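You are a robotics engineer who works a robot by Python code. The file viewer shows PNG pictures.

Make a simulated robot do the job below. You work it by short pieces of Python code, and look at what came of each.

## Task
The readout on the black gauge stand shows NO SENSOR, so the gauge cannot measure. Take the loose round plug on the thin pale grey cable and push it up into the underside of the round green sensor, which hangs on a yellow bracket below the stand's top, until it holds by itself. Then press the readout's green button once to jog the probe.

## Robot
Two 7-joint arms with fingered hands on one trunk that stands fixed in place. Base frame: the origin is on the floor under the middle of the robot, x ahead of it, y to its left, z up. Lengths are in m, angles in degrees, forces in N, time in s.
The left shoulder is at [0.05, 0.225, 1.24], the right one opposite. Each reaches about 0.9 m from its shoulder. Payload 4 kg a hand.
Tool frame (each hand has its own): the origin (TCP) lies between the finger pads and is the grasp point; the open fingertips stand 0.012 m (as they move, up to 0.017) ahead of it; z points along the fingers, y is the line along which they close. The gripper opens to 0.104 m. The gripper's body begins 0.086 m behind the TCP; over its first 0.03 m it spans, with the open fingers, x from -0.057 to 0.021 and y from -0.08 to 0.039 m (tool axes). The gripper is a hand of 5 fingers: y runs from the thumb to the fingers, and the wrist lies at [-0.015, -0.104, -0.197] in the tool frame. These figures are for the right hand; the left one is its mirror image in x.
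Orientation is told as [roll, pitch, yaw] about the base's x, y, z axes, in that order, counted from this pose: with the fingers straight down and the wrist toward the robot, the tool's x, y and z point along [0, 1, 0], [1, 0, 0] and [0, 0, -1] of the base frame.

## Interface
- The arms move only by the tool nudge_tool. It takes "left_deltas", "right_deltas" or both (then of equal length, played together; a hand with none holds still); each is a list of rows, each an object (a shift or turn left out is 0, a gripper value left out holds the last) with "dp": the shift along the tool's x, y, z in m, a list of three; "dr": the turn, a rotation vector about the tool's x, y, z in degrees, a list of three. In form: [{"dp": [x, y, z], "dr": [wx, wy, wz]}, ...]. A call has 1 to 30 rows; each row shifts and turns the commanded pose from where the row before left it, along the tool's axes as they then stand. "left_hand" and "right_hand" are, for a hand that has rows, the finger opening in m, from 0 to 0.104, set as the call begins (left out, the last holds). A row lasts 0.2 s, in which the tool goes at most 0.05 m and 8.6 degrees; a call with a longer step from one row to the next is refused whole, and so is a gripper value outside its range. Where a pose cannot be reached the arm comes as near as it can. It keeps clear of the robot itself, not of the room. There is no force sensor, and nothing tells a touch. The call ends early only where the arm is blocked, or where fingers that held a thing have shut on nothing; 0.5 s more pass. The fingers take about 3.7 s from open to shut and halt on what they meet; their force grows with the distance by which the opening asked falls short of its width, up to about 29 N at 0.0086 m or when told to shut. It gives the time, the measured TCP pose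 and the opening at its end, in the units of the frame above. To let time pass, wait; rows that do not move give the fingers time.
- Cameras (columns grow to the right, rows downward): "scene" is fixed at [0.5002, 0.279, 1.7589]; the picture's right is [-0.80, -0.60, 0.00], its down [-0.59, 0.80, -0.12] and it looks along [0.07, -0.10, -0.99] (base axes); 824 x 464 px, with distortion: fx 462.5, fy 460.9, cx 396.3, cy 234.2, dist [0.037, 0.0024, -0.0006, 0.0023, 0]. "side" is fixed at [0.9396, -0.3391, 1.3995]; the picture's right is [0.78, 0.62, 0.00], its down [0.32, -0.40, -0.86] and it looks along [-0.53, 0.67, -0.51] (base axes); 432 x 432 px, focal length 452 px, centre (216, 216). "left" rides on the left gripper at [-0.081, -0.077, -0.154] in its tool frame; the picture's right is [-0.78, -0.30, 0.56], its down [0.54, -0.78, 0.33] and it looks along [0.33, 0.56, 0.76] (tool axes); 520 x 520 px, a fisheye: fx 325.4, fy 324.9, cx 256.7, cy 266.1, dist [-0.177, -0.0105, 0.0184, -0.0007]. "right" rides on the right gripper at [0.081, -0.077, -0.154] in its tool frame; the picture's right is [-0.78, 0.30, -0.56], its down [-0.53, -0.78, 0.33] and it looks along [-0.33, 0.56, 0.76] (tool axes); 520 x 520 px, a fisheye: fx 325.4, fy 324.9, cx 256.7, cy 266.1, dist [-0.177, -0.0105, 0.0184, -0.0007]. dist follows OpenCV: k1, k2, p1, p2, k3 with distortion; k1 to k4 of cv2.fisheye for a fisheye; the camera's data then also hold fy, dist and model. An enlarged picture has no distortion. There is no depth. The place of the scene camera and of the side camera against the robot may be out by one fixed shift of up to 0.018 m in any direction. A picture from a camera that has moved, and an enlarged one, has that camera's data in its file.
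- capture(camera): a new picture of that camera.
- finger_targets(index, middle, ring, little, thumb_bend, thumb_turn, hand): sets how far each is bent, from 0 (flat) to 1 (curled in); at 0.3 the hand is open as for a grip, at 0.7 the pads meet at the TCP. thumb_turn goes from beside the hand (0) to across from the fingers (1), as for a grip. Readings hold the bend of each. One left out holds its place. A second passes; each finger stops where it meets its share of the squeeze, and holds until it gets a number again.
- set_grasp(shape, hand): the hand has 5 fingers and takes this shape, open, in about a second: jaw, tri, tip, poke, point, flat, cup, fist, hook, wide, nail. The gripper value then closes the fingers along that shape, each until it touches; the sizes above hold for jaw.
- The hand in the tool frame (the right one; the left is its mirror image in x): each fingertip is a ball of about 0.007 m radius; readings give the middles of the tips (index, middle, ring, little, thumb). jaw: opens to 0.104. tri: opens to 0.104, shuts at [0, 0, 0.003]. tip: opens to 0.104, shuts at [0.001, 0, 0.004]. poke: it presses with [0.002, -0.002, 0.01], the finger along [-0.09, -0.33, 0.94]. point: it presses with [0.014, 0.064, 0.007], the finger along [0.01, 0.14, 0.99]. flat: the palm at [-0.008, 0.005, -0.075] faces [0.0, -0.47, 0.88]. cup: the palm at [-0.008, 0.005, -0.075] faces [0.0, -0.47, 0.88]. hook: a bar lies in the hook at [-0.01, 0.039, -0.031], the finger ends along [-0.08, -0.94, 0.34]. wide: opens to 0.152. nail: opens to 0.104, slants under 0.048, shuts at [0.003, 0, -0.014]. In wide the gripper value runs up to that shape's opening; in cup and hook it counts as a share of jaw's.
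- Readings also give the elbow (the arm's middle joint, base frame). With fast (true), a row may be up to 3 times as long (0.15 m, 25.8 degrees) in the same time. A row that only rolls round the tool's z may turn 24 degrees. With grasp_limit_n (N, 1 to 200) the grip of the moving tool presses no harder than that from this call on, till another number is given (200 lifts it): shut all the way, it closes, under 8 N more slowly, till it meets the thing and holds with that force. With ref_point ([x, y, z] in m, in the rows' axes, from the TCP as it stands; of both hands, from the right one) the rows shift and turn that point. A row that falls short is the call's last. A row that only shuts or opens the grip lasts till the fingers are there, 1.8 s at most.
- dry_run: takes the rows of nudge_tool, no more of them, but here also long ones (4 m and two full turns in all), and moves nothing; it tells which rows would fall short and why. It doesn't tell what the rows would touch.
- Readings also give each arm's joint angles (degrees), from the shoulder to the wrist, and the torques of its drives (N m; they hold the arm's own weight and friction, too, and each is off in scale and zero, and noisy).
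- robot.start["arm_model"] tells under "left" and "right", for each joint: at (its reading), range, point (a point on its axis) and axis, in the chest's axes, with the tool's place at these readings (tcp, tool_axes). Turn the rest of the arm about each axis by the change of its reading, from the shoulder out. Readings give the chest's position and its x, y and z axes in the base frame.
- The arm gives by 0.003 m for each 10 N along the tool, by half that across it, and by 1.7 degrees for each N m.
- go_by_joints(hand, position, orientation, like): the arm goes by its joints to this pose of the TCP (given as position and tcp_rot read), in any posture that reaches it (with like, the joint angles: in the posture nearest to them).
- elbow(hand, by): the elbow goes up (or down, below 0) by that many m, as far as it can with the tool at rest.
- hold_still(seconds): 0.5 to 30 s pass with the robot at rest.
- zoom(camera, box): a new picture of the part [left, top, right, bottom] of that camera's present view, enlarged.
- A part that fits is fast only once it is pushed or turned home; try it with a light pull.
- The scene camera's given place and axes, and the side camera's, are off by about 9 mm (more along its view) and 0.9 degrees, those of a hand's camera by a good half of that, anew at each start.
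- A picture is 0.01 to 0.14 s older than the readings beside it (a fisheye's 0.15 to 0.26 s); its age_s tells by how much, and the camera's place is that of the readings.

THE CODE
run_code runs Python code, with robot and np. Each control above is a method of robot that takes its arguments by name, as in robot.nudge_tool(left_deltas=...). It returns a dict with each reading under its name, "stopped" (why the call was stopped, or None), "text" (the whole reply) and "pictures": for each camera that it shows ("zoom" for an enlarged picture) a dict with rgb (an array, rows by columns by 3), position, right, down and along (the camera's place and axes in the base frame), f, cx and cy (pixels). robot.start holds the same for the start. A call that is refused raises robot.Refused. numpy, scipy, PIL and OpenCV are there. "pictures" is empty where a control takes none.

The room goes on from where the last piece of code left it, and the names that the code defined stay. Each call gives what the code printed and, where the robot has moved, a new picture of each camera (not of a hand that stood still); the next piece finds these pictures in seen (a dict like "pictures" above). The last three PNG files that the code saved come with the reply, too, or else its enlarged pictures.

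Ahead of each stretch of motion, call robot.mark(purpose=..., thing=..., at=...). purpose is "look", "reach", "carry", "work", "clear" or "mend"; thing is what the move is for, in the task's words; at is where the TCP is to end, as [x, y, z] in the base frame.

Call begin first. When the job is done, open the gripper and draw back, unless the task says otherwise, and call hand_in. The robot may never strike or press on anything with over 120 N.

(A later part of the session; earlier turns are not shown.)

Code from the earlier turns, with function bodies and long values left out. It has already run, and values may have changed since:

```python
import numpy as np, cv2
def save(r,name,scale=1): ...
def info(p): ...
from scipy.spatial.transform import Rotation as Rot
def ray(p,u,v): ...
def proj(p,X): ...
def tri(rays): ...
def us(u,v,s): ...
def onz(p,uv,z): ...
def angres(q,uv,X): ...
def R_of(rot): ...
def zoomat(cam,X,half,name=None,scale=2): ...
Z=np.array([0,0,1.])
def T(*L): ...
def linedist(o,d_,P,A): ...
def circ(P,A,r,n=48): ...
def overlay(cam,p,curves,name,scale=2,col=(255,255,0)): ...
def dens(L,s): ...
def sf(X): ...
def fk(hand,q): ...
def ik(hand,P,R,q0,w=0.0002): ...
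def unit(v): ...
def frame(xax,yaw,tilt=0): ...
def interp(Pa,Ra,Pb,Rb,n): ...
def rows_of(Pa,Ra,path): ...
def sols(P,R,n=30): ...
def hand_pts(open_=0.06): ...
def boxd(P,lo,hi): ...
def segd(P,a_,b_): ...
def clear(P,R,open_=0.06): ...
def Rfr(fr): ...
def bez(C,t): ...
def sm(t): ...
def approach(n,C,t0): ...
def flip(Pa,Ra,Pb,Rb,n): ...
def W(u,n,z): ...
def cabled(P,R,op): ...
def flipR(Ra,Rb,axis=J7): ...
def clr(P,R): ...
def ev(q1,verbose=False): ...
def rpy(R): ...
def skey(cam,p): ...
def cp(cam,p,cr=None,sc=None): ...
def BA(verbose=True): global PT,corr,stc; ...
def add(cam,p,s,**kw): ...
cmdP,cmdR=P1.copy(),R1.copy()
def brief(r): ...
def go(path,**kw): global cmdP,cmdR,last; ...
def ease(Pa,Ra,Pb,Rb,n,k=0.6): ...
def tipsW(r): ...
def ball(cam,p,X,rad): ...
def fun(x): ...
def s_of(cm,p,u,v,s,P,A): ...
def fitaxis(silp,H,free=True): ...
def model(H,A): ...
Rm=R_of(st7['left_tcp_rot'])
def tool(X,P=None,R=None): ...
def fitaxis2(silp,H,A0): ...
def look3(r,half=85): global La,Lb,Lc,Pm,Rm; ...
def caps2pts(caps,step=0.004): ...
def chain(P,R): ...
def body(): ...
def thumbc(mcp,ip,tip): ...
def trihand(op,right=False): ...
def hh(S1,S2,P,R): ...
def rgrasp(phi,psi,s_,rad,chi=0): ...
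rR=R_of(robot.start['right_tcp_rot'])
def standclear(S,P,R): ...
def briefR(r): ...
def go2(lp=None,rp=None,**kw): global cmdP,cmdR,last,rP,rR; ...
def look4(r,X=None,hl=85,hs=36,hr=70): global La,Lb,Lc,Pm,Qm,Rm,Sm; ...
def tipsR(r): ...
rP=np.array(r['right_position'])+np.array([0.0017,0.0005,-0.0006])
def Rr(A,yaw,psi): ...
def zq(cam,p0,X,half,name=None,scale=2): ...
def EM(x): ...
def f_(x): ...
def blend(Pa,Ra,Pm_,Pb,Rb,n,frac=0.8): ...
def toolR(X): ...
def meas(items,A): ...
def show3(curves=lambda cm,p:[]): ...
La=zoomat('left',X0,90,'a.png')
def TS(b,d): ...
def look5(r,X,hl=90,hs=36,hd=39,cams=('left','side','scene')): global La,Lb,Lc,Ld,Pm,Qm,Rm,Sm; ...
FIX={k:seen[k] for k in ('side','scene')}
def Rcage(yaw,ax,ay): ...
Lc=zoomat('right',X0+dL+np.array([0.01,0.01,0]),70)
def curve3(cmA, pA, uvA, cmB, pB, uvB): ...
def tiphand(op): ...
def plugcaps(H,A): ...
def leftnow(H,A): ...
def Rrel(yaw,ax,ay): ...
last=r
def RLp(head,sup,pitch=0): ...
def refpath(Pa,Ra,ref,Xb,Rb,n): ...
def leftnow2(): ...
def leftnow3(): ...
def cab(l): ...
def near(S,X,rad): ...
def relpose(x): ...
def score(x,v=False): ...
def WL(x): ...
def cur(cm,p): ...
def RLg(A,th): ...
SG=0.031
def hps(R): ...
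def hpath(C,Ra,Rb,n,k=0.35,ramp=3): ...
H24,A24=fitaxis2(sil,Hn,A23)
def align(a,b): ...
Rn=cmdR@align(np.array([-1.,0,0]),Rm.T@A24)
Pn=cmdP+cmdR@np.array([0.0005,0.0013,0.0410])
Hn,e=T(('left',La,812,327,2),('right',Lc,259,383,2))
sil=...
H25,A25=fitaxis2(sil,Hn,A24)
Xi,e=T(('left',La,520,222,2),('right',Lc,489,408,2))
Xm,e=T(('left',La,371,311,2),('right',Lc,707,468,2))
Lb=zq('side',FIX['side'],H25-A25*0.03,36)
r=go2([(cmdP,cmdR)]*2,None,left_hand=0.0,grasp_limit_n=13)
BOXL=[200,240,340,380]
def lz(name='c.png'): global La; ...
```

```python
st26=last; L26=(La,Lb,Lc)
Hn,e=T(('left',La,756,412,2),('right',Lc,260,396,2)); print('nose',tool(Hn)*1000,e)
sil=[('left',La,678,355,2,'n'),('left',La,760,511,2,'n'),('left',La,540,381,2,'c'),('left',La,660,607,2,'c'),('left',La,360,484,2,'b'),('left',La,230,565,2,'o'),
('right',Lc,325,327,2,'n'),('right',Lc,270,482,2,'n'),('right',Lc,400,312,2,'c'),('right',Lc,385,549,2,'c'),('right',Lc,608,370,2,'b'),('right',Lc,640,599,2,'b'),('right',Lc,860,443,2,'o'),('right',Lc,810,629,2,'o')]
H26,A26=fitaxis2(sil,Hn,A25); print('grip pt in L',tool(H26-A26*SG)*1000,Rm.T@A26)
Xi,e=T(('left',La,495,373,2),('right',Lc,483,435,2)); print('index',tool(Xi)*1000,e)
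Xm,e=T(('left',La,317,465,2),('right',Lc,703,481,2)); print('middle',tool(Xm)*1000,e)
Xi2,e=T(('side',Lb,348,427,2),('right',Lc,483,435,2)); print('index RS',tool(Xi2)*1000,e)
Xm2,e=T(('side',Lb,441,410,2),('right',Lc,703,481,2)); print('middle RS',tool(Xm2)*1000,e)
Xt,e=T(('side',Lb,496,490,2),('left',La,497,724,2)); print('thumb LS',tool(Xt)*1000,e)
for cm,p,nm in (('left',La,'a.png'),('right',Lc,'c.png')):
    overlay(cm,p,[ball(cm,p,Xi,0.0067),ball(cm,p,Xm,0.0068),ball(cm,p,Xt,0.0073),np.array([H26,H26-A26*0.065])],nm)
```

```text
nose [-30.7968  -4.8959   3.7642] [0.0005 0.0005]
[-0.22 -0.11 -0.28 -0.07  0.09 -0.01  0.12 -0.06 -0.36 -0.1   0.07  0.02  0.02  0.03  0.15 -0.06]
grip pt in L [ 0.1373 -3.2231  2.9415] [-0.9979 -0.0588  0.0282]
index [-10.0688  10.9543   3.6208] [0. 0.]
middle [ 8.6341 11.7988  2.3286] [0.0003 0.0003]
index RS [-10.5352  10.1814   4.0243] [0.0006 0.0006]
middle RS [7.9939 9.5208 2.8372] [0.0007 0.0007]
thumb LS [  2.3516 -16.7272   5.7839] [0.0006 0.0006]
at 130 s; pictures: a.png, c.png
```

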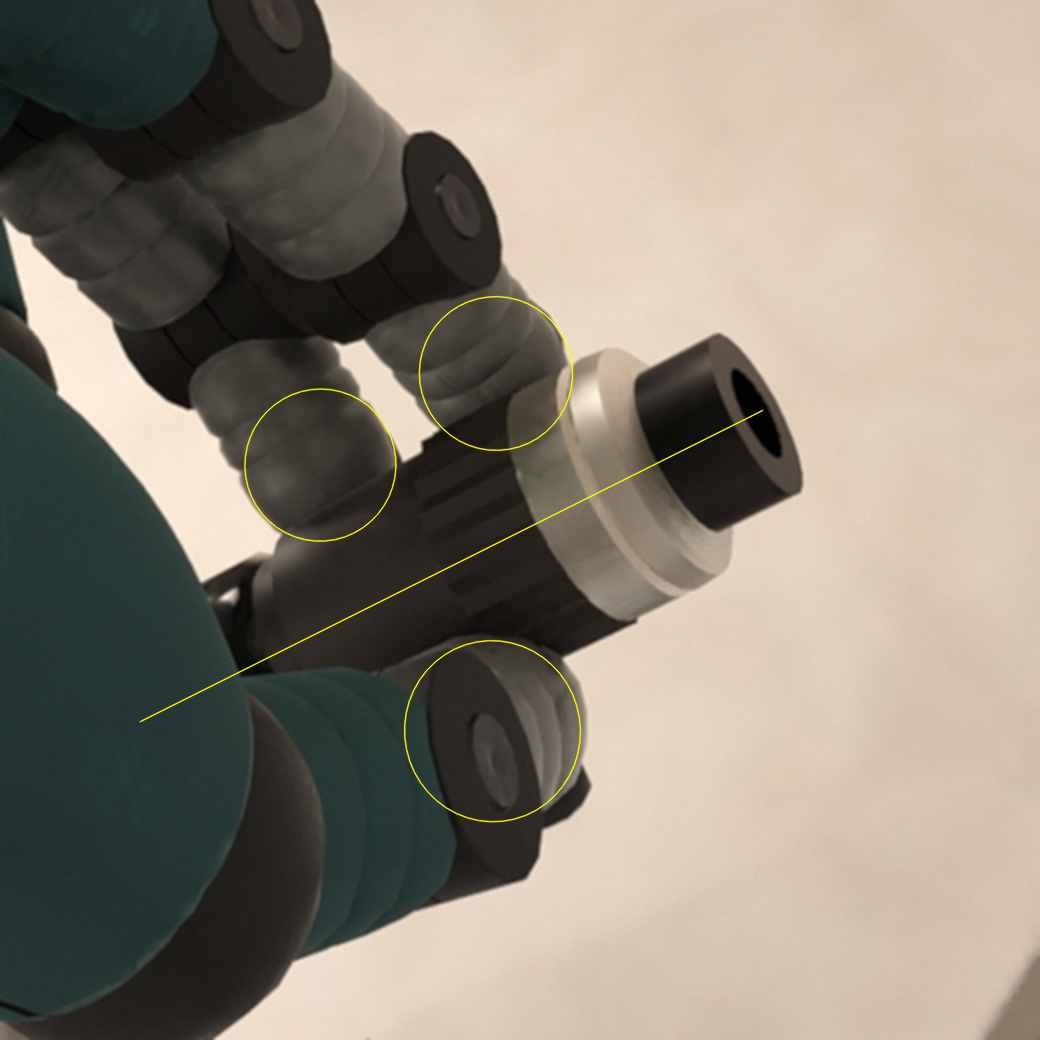

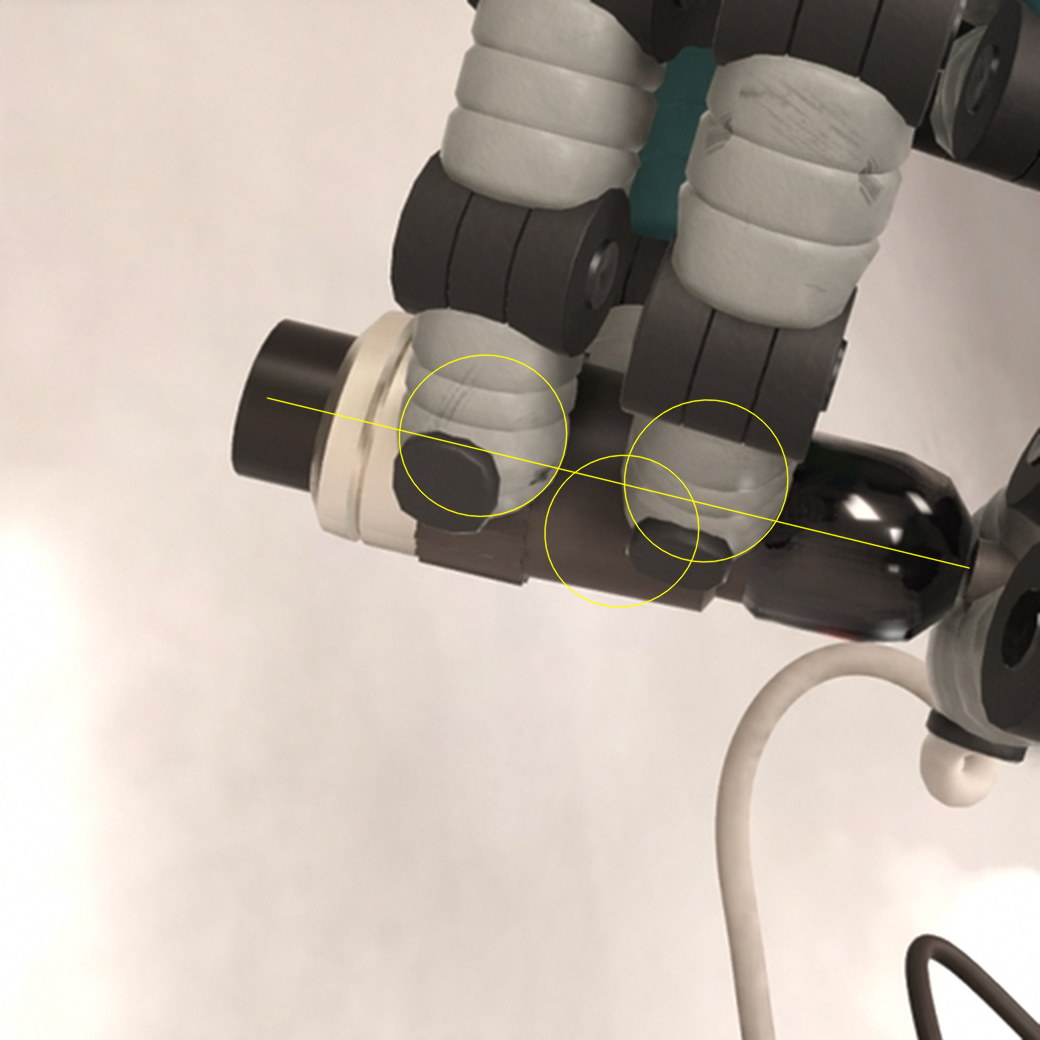

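```python
r=go2(None,ease(rP,rR,rP+rR@np.array([0,-0.003,0]),rR,4),right_hand=0.02)
def nosepx(p,guess,show=False):
    # centroid of the dark nose against the light background, 1x pixels
    g=p['rgb'].astype(float).mean(2); return g
La_old=La; lz(); Lc=zoomat('right',H24-A24*0.03,70,'a.png')
def track(p0,p1,pt,h=22,s=25):
    u,v=int(pt[0]/2),int(pt[1]/2); g0=cv2.cvtColor(p0['rgb'],cv2.COLOR_RGB2GRAY); g1=cv2.cvtColor(p1['rgb'],cv2.COLOR_RGB2GRAY)
    m=cv2.matchTemplate(g1[v-h-s:v+h+s,u-h-s:u+h+s],g0[v-h:v+h,u-h:u+h],cv2.TM_CCOEFF_NORMED); j,i=np.unravel_index(m.argmax(),m.shape)
    f=lambda a,b,c:(a-c)/(2*(a-2*b+c))
    return np.round(2*np.array([i-s+f(*m[j,i-1:i+2]),j-s+f(*m[j-1:j+2,i])]),1),round(float(m.max()),2)
for pt in ((756,412),(640,385),(425,450)): print(pt,track(La_old,La,pt))
```

```text
t 131.8 stopped None pos [0.4552, 0.2488, 0.8305] rot [41.5, -51.9, -108.4] open 0.012
 err mm [0.204  0.308  1.2041] deg [-0.0739  0.14    0.012 ]
 q [19.6, 53.9, -52.1, 69.7, -8.2, 73.4, 27.4] tau [10.94, 11.91, 5.73, 3.75, 1.18, 0.81, -0.08]
 bend [0.65, 0.66, 1.0, 1.0, 0.63, 1.0] tips [[-0.0102, 0.0124, 0.005], [0.0086, 0.013, 0.0038], [-0.0001, -0.0168, 0.0027]]
R pos [0.4964, 0.2539, 0.841] rot [-3.3, -15.9, 105.0] open 0.0208 err mm [ 0.9281 -1.174  -0.1685]
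 q [60.8, -8.1, -82.9, 48.3, 110.0, -47.5, -72.3]  bend [0.62, 0.93, 0.95, 0.96, 0.62, 1.0] tips [[-0.0004, 0.0165, 0.0038], [-0.009, -0.0038, -0.0465], [-0.0002, -0.0188, 0.0033]]
(756, 412) (array([  4.2, -10.3]), 0.97)
(640, 385) (array([ 5.3, -9.9]), 0.99)
(425, 450) (array([2.4, 1.8]), 0.99)
at 132 s; pictures: scene, right, side, c.png, a.png
```

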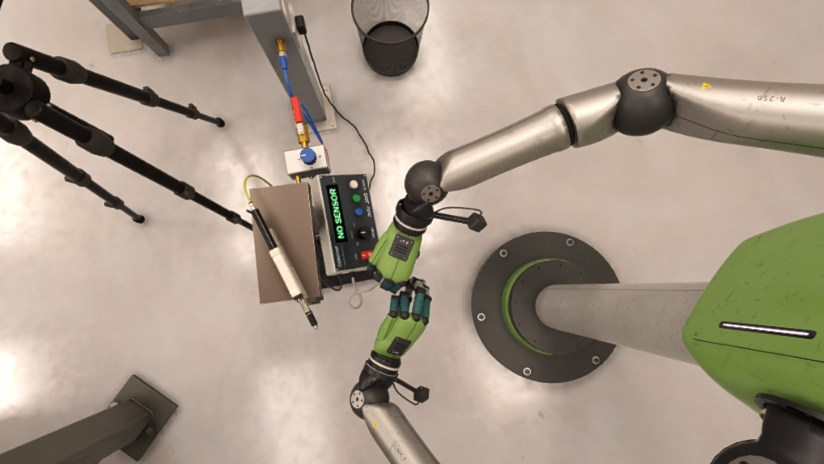

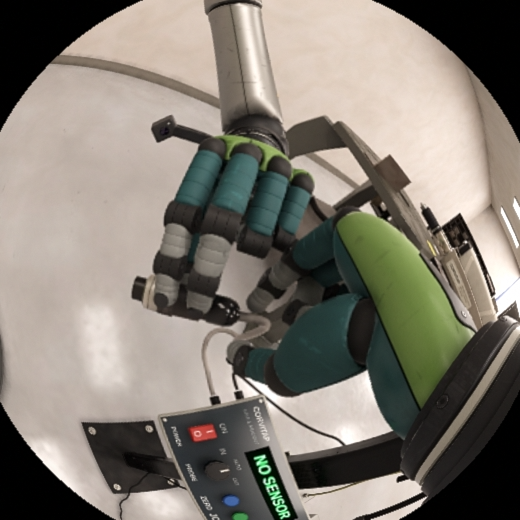

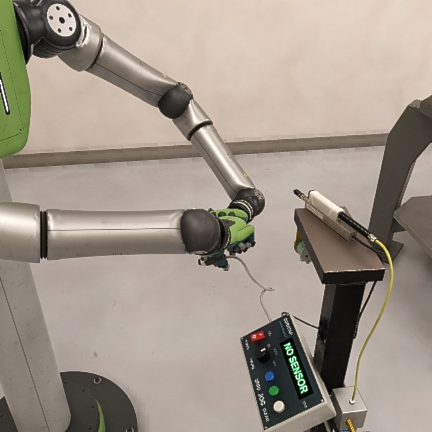

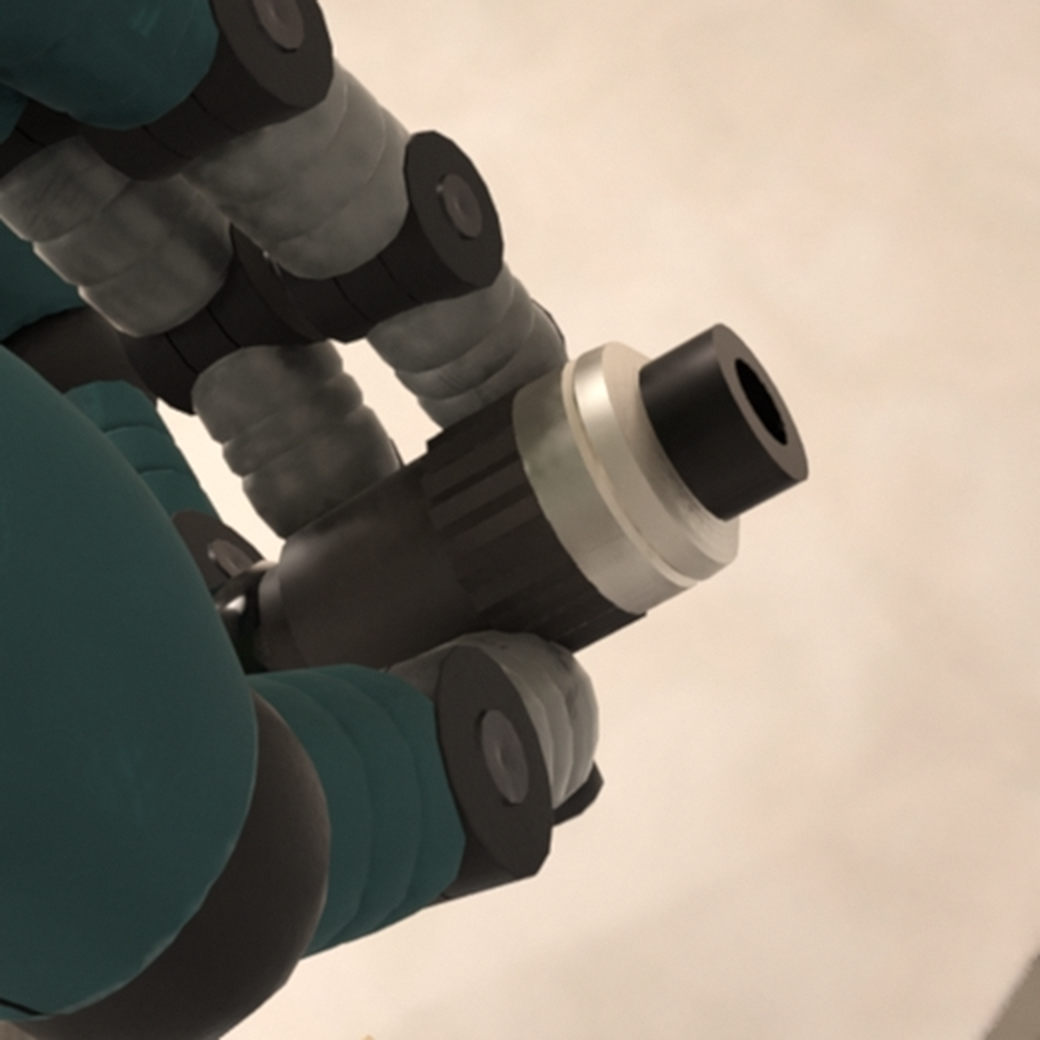

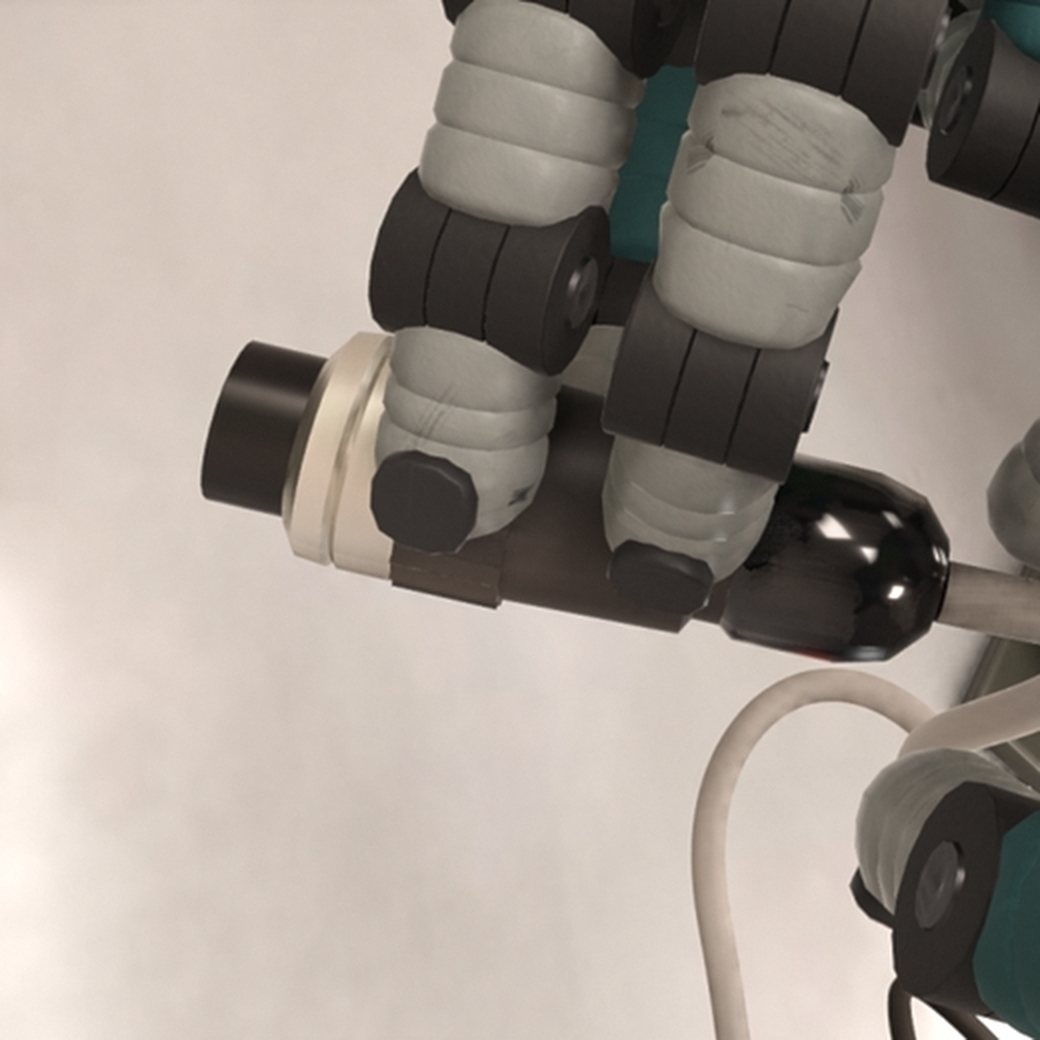

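```python
st27=last; Pm=np.array(last['left_position']); Rm=R_of(last['left_tcp_rot']); Qm=np.array(last['right_position']); Sm=R_of(last['right_tcp_rot'])
L27=(La,Lc)
Hn,e=T(('left',La,760,402,2),('right',Lc,227,417,2)); print('nose',tool(Hn)*1000,e)
sil=[('left',La,680,345,2,'n'),('left',La,766,500,2,'n'),('left',La,545,377,2,'c'),('left',La,668,599,2,'c'),('left',La,362,487,2,'b'),('left',La,238,571,2,'o'),
('right',Lc,292,349,2,'n'),('right',Lc,240,505,2,'n'),('right',Lc,370,333,2,'c'),('right',Lc,358,573,2,'c'),('right',Lc,585,391,2,'b'),('right',Lc,610,621,2,'b'),('right',Lc,835,464,2,'o'),('right',Lc,785,650,2,'o')]
H27,A27=fitaxis2(sil,Hn,A26); hT=tool(H27); aT=Rm.T@A27; print(hT*1000,aT,tool(H27-A27*SG)*1000)
RI=frame(-Z,-14); RI=align(RI@aT,Z)@RI; PIN=PT['pin']; PI=PIN-Z*0.007-RI@(hT+np.array([0.0005,0.0013,0.0013]))
lp=[(cmdP,cmdR)]*2+hpath([cmdP,[0.475,0.295,0.81],PI+np.array([-0.035,-0.025,-0.022]),PI],cmdR,RI,22,ramp=2.5)
RP=np.array([0.42,-0.07,0.97]); RR=R_of([0,0,40])
rp=blend(rP,rR,rP+np.array([0,-0.03,0.11]),RP,rR,20,1.0); rp=[(P,R) for (P,_),(_,R) in zip(rp,[(0,rR)]*4+ease(rP,rR,RP,RR,16))]; rp+=[rp[-1]]*4
print(max(np.linalg.norm(x['dr']) for x in rows_of(cmdP,cmdR,lp)))
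SLp=np.vstack([trihand(0.014),caps2pts(plugcaps(hT,aT)+[(hT-aT*0.005,hT-aT*0.007,.006,.006)])])
for (P,R),(P2,R2) in zip(lp,rp):
    S=SLp.copy(); S[:,:3]=P+S[:,:3]@R.T; c=standclear(SLp,P,R); print(P.round(3),round(hh(S,tiphand(0.02),P2,R2)[0],3),min(c,key=c.get),min(c.values()),P2.round(3))
d=robot.dry_run(left_deltas=rows_of(cmdP,cmdR,lp),right_deltas=rows_of(rP,rR,rp)); print(d['text'])
```

```text
nose [-31.5896  -3.2593   5.5815] [0.0012 0.0012]
[-0.01 -0.06 -0.27 -0.    0.18 -0.04 -0.1  -0.12 -0.51 -0.14  0.04  0.   -0.09 -0.08  0.19  0.06]
[-31.5787  -3.3617   5.753 ] [-0.9991 -0.025   0.0354] [-0.6079 -2.5852  4.6541]
8.157604302031881
[0.455 0.248 0.829] 0.007 probe 0.11 [0.495 0.253 0.849]
[0.455 0.248 0.829] 0.01 probe 0.11 [0.495 0.25  0.859]
[0.456 0.251 0.828] 0.014 top 0.109 [0.495 0.247 0.87 ]
[0.459 0.257 0.826] 0.022 top 0.103 [0.495 0.243 0.882]
[0.464 0.263 0.822] 0.021 top 0.096 [0.495 0.239 0.894]
[0.47  0.27  0.819] 0.029 top 0.089 [0.494 0.233 0.905]
[0.477 0.277 0.815] 0.046 top 0.083 [0.493 0.226 0.915]
[0.484 0.284 0.811] 0.068 sensor 0.072 [0.492 0.217 0.925]
[0.492 0.29  0.807] 0.089 sensor 0.061 [0.489 0.206 0.933]
[0.501 0.297 0.803] 0.114 sensor 0.053 [0.486 0.192 0.94 ]
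[0.51  0.303 0.799] 0.142 sensor 0.046 [0.482 0.174 0.945]
[0.519 0.309 0.796] 0.175 sensor 0.042 [0.477 0.153 0.95 ]
[0.529 0.315 0.792] 0.202 sensor 0.03 [0.471 0.129 0.954]
[0.538 0.321 0.789] 0.232 sensor 0.021 [0.464 0.101 0.957]
[0.548 0.327 0.786] 0.262 sensor 0.016 [0.456 0.071 0.96 ]
[0.558 0.332 0.784] 0.285 sensor 0.015 [0.448 0.039 0.963]
[0.567 0.338 0.782] 0.31 sensor 0.013 [0.44  0.007 0.965]
[0.576 0.343 0.781] 0.336 sensor 0.012 [ 0.432 -0.023  0.967]
[0.585 0.348 0.78 ] 0.358 sensor 0.015 [ 0.425 -0.049  0.969]
[0.593 0.353 0.78 ] 0.374 sensor 0.018 [ 0.42 -0.07  0.97]
[0.6   0.357 0.781] 0.37 sensor 0.02 [ 0.42 -0.07  0.97]
[0.607 0.361 0.783] 0.364 sensor 0.015 [ 0.42 -0.07  0.97]
[0.611 0.364 0.785] 0.358 sensor 0.011 [ 0.42 -0.07  0.97]
[0.614 0.366 0.786] 0.355 sensor 0.009 [ 0.42 -0.07  0.97]
every row is in reach
left fingertips at the last pose, as now bent (base frame): [[0.621, 0.376, 0.795], [0.621, 0.376, 0.776], [0.55, 0.376, 0.758], [0.546, 0.376, 0.746], [0.613, 0.348, 0.786]]
right fingertips at the last pose, as now bent (base frame): [[0.433, -0.059, 0.966], [0.422, -0.08, 1.017], [0.43, -0.094, 1.026], [0.437, -0.103, 1.032], [0.406, -0.082, 0.967]]
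at 132 s; pictures: scene, side
```

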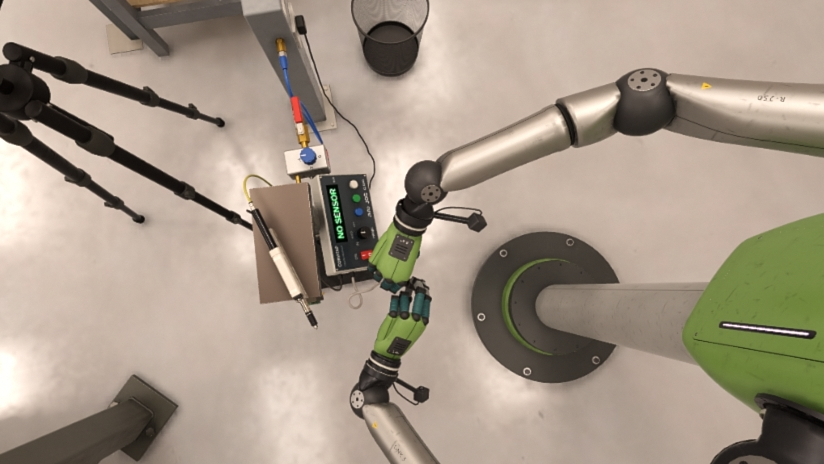

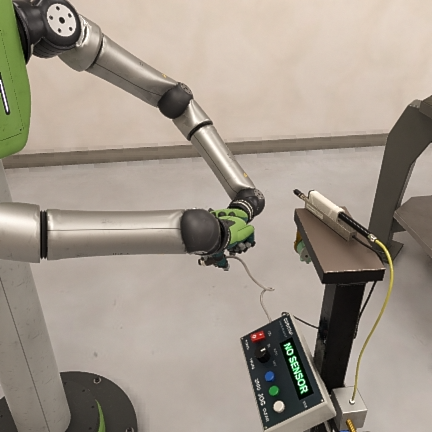

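```python
hT=np.array([-0.0311,-0.0027,0.0052]); PI=PIN-Z*0.007-RI@hT
lp=[(cmdP,cmdR)]*2+hpath([cmdP,[0.47,0.28,0.79],PI+np.array([-0.035,-0.025,-0.03]),PI],cmdR,RI,22,ramp=2.5)
print([min(standclear(SLp,P,R).values()) for P,R in lp],[standclear(SLp,P,R)['readout'] for P,R in lp][::3])
d=robot.dry_run(left_deltas=rows_of(cmdP,cmdR,lp),right_deltas=rows_of(rP,rR,rp)); print(d['text'][:100])
if d['text'].startswith('every'):
    robot.mark(purpose='carry',thing='round plug',at=PI.round(3).tolist())
    r=go2(lp,rp); Pm=np.array(r['left_position']); Rm=R_of(r['left_tcp_rot'])
    La_old=La; lz(); Lb=zq('side',FIX['side'],PIN-Z*0.02,36,'b.png')
    for pt in ((760,402),(645,375),(427,452)): print(pt,track(La_old,La,pt))
```

```text
[0.11, 0.11, 0.11, 0.105, 0.099, 0.093, 0.086, 0.074, 0.064, 0.055, 0.049, 0.046, 0.038, 0.029, 0.024, 0.023, 0.019, 0.018, 0.019, 0.022, 0.023, 0.016, 0.011, 0.009] [0.169, 0.161, 0.132, 0.103, 0.077, 0.054, 0.04, 0.044]
every row is in reach
left fingertips at the last pose, as now bent (base frame): [[0.624, 0.376, 0.
t 137.0 stopped None pos [0.6158, 0.3655, 0.7856] rot [-92.0, 1.4, 76.0] open 0.0122
 err mm [ 0.2646 -0.5274 -0.4853] deg [0.042  0.0225 0.0247]
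 q [4.8, 13.2, -5.5, 64.9, 62.5, 30.6, 48.4] tau [10.73, 5.41, 0.95, 6.87, -0.31, 0.79, -0.07]
 bend [0.64, 0.65, 1.0, 1.0, 0.63, 1.0] tips [[-0.0097, 0.0135, 0.0053], [0.0076, 0.0131, 0.0048], [-0.0001, -0.0168, 0.0027]]
R pos [0.4195, -0.07, 0.9692] rot [-0.2, -0.1, 40.2] open 0.0207 err mm [-0.5  0.  -0.8]
 q [84.6, 47.9, -99.1, 131.3, 48.6, -58.1, 54.7]  bend [0.62, 0.93, 0.95, 0.96, 0.62, 1.0] tips [[-0.0004, 0.0165, 0.0038], [-0.009, -0.0038, -0.0465], [-0.0002, -0.0188, 0.0033]]
(760, 402) (array([-18.7, -23.5]), 0.72)
(645, 375) (array([5.8, 5.9]), 0.94)
(427, 452) (array([-1. , -3.8]), 0.89)
at 137 s; pictures: scene, right, left, side, c.png, b.png
```

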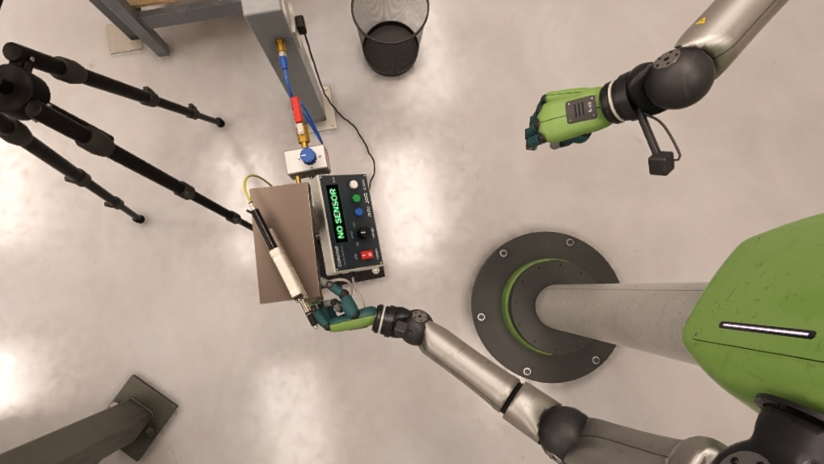

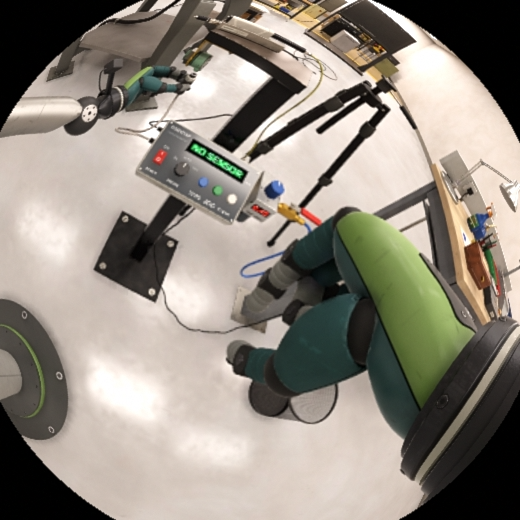

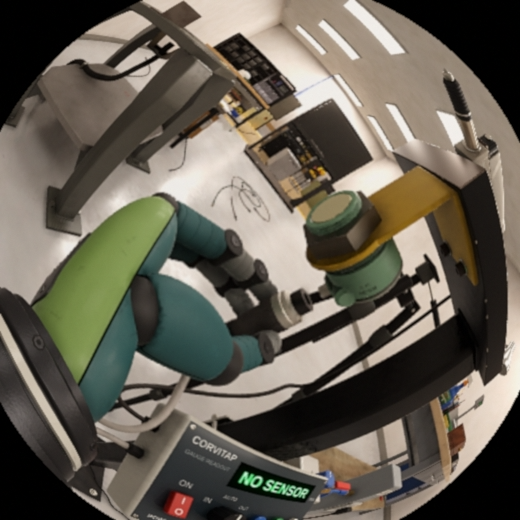

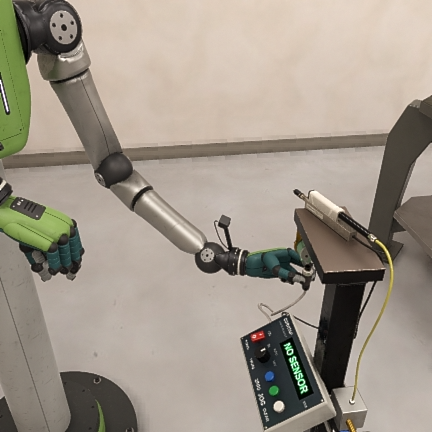

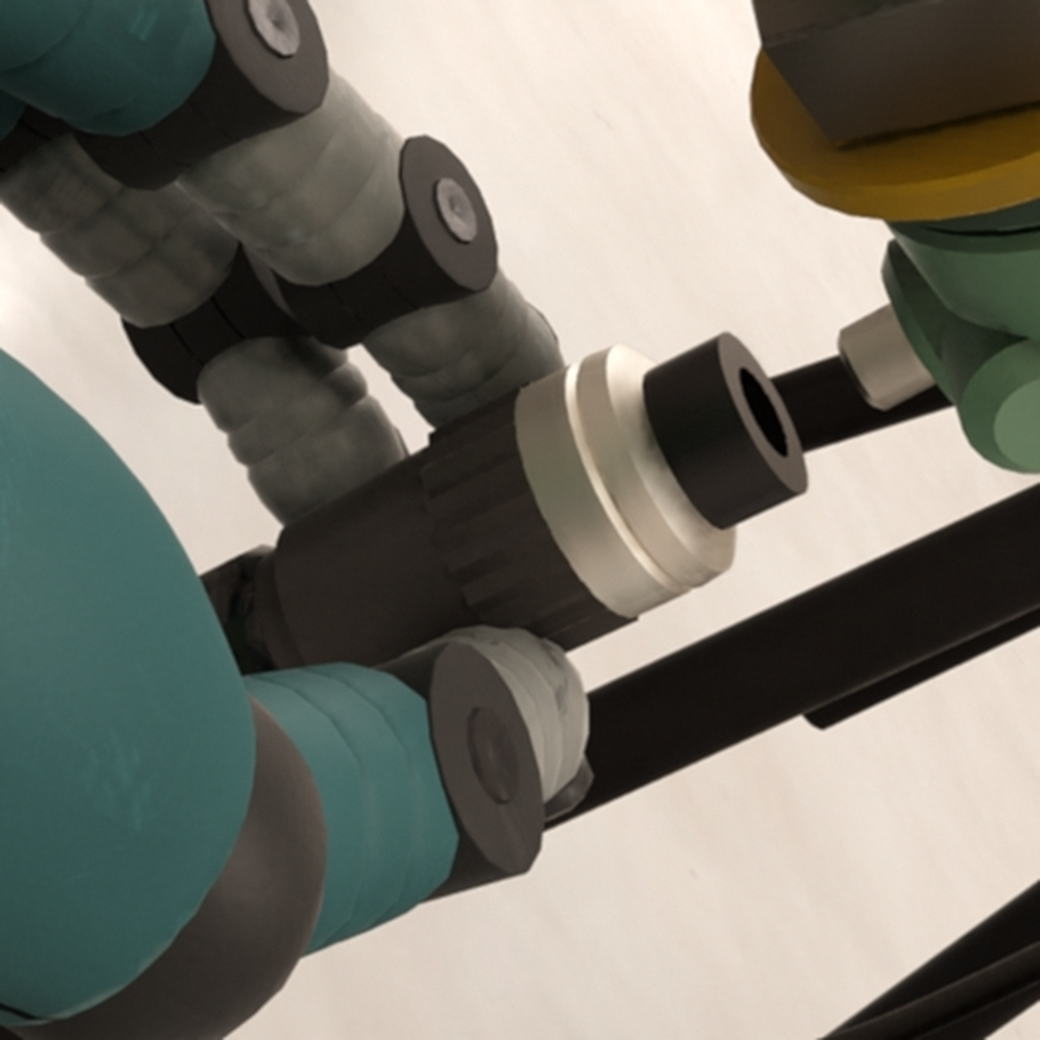

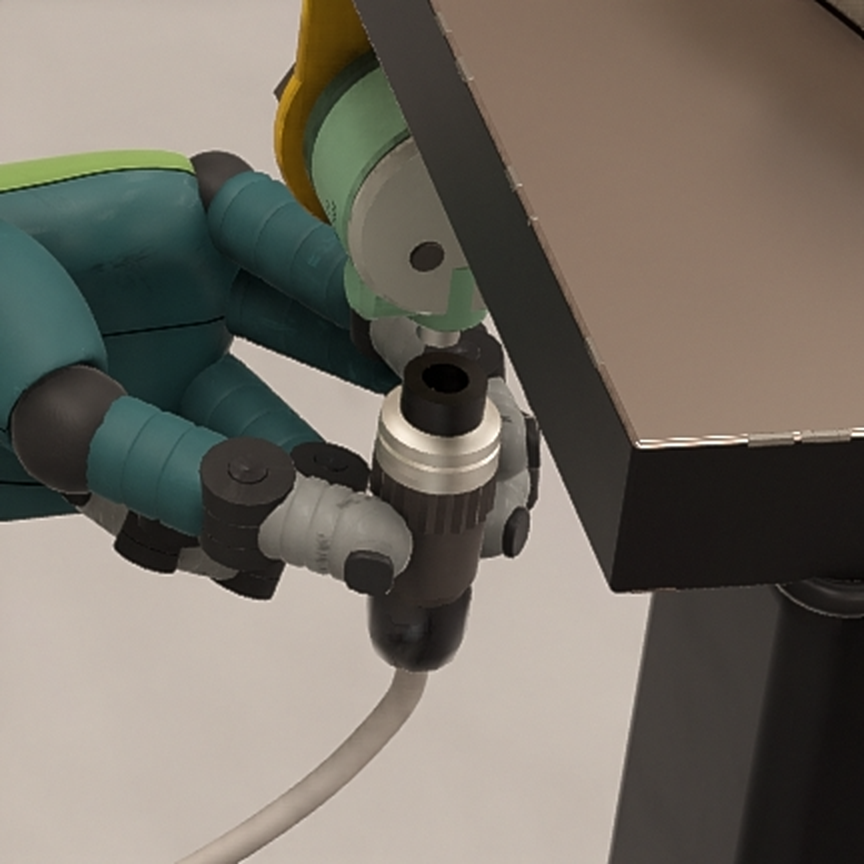

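```python
print(T(('left',La,764,411,2),('side',Lb,445,378,2)))
print(T(('left',La,860,368,2),('side',Lb,440,334,2)))
print(PIN,Pm,cmdP,hT,aT)
```

```text
(array([0.6201, 0.3638, 0.8153]), array([0.0004, 0.0004]))
(array([0.6185, 0.363 , 0.8244]), array([0.0005, 0.0005]))
[0.619  0.3632 0.8244] [0.6158 0.3655 0.7856] [0.6155 0.366  0.7861] [-0.0311 -0.0027  0.0052] [-0.9991 -0.025   0.0354]
at 137 s; pictures: none, as the robot has not moved
```

```python
H=np.array([0.6201,0.3638,0.8153])
Ha=Pm+Rm@hT; Aa=Rm@aT
print(Ha,Aa, La['position'], cp('side',Lb)['position'])
lz('a.png')
Lb=zq('side',FIX['side'],PIN-Z*0.02,24,'b.png')
print(La['rgb'].shape,Lb['rgb'].shape,BOXL)
```

```text
[0.6193 0.3626 0.8169] [ 0.0004 -0.0007  1.    ] [0.4452 0.332  0.863 ] [ 0.9335 -0.3371  1.3943]
(520, 520, 3) (432, 432, 3) [200, 240, 340, 380]
at 137 s; pictures: a.png, b.png
```

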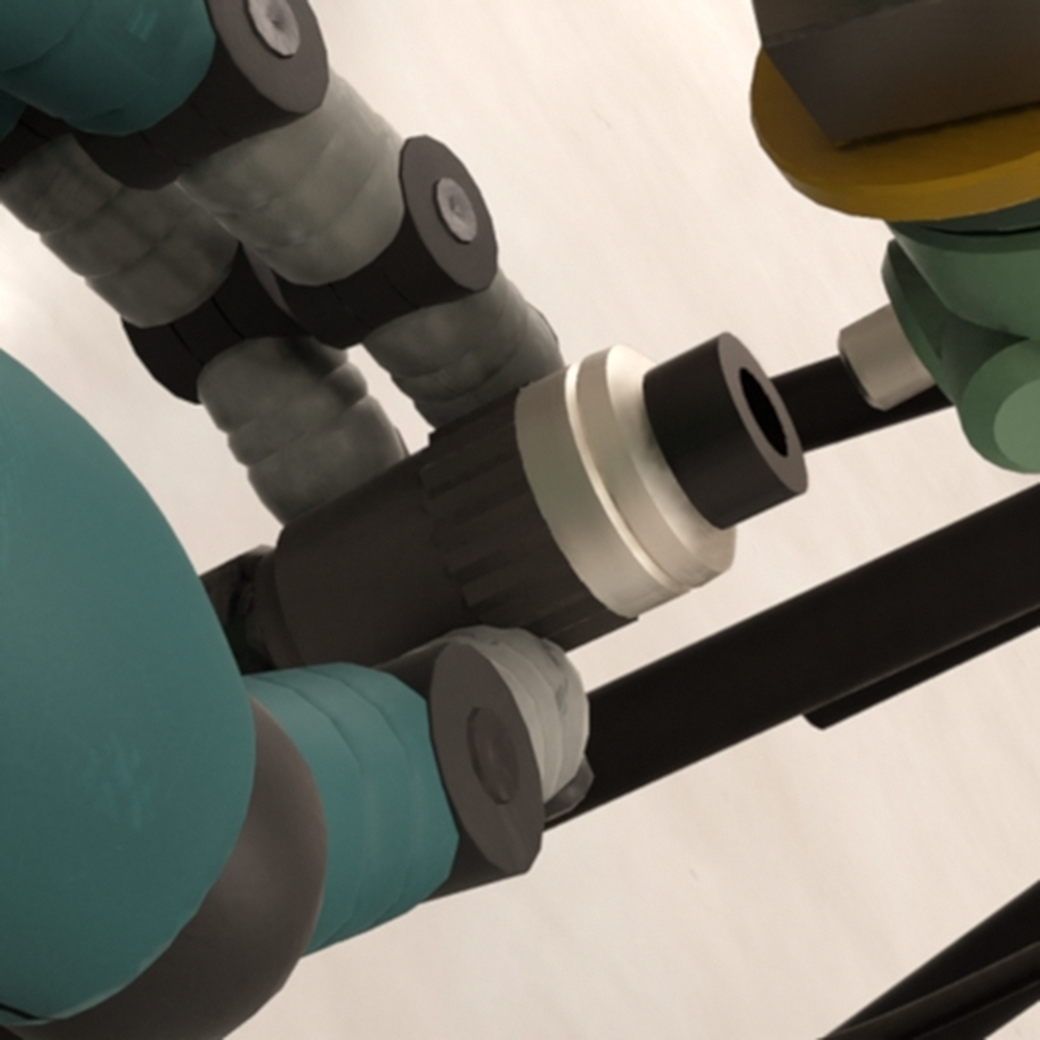

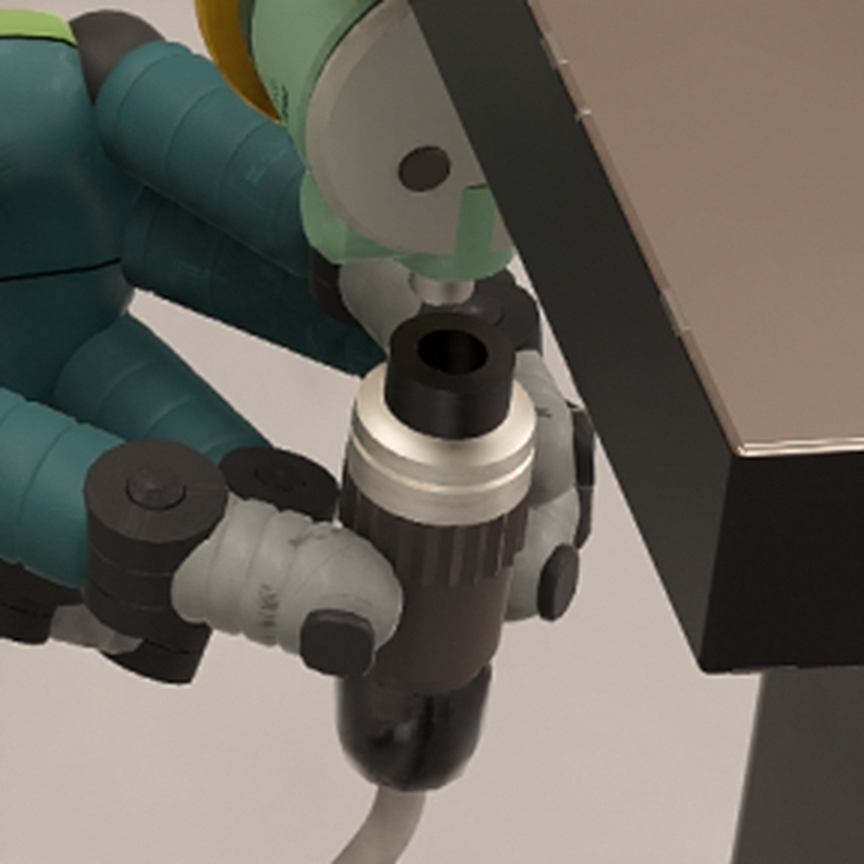

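```python
H,e=T(('left',La,764,411,2),('side',Lb,452,351,2)); print(H,e)
sil=[('left',La,685,354,2,'n'),('left',La,765,510,2,'n'),('left',La,545,378,2,'c'),('left',La,665,602,2,'c'),('left',La,360,482,2,'b'),
('side',Lb,348,455,2,'c'),('side',Lb,535,462,2,'c'),('side',Lb,503,620,2,'b'),('side',Lb,336,705,2,'o'),('side',Lb,487,705,2,'o'),('side',Lb,387,375,2,'n'),('side',Lb,514,382,2,'n')]
H2,A2=fitaxis2(sil,H,Z); print(H2,A2,np.degrees(np.arccos(A2[2])))
ln=np.array([PIN-Z*t for t in np.linspace(0,0.08,10)])
overlay('left',La,model(H2,A2)+[ln],'a.png'); overlay('side',Lb,model(H2,A2)+[ln],'b.png')
```

```text
[0.6202 0.3638 0.8153] [0.0004 0.0004]
[-0.2   0.03 -0.14 -0.02  0.07 -0.11  0.1  -0.25 -0.03  0.05 -0.1   0.03 -0.39  0.08]
[0.6206 0.3637 0.8153] [ 0.0053 -0.0388  0.9992] 2.243750134064834
at 137 s; pictures: a.png, b.png
```

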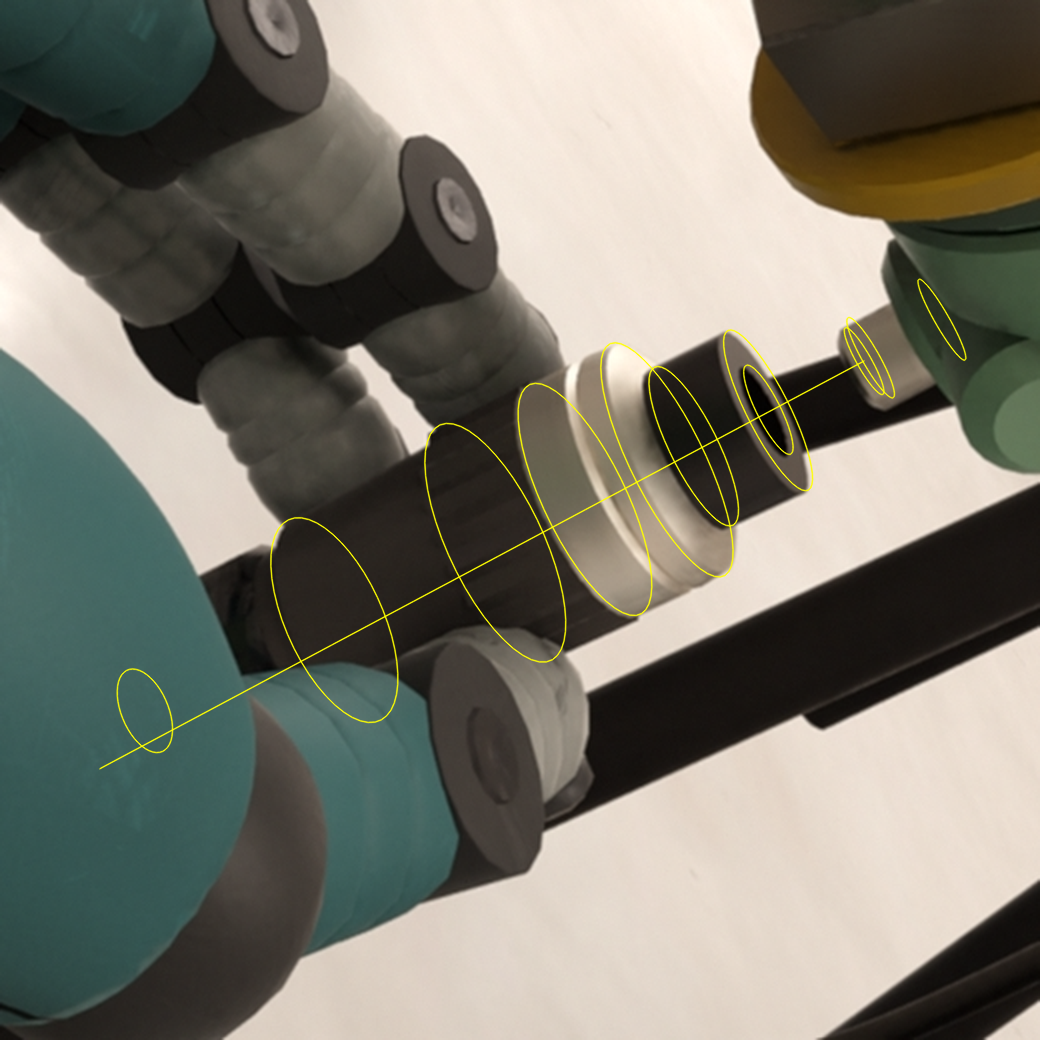

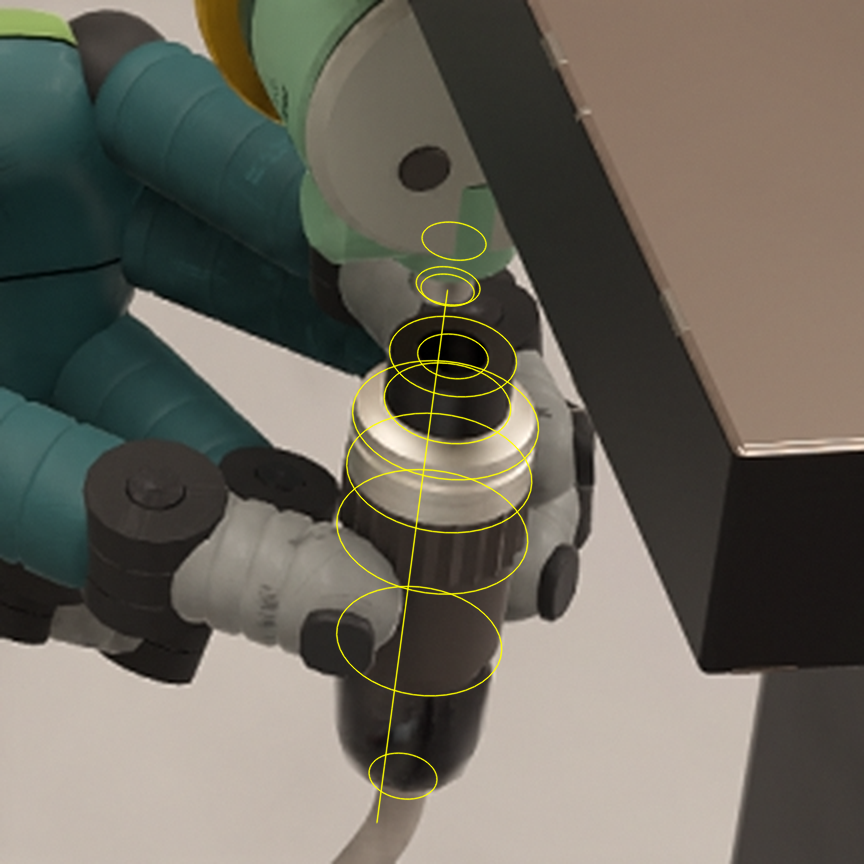

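```python
Pn,e=T(('left',La,860,368,2),('side',Lb,441,288,2)); print(Pn,e)
d=Pn-Z*0.0025-H; print(d*1000)
dR=align(A2,Z)
if not isinstance(dR,np.ndarray): dR=dR.as_matrix()
off=H-Pm
R1=dR@cmdR; P1=cmdP+d+off-dR@off
print(P1,rpy(R1))
robot.mark(purpose='carry',thing='round plug',at=[float(x) for x in P1])
r=go2(ease(cmdP,cmdR,P1,R1,3),None)
Pm=np.array(r['left_position']); Rm=R_of(r['left_tcp_rot'])
lz('a.png'); Lb=zq('side',FIX['side'],PIN-Z*0.02,24,'b.png')
```

```text
[0.6184 0.3628 0.8242] [0.0003 0.0003]
[-1.853  -1.0336  6.4548]
[0.6138 0.3638 0.7925] [-92.8645   3.5192  75.9386]
t 137.9 stopped None pos [0.6132, 0.3641, 0.7918] rot [-93.0, 3.6, 75.9] open 0.0122
 err mm [-0.6385  0.2586 -0.6755] deg [-0.1113 -0.1115 -0.0301]
 q [3.9, 13.2, -5.3, 67.3, 65.6, 29.6, 47.2] tau [10.53, 4.61, 0.64, 6.74, -0.25, 0.84, -0.09]
 bend [0.64, 0.65, 1.0, 1.0, 0.63, 1.0] tips [[-0.0097, 0.0135, 0.0053], [0.0076, 0.0131, 0.0048], [-0.0001, -0.0168, 0.0027]]
R pos [0.4194, -0.0701, 0.9692] rot [-0.2, -0.1, 40.2] open 0.0207 err mm [-0.6 -0.1 -0.8]
 q [84.6, 47.9, -99.1, 131.3, 48.6, -58.1, 54.8]  bend [0.62, 0.93, 0.95, 0.96, 0.62, 1.0] tips [[-0.0004, 0.0165, 0.0038], [-0.009, -0.0038, -0.0465], [-0.0002, -0.0188, 0.0033]]
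at 138 s; pictures: scene, left, side, a.png, b.png
```

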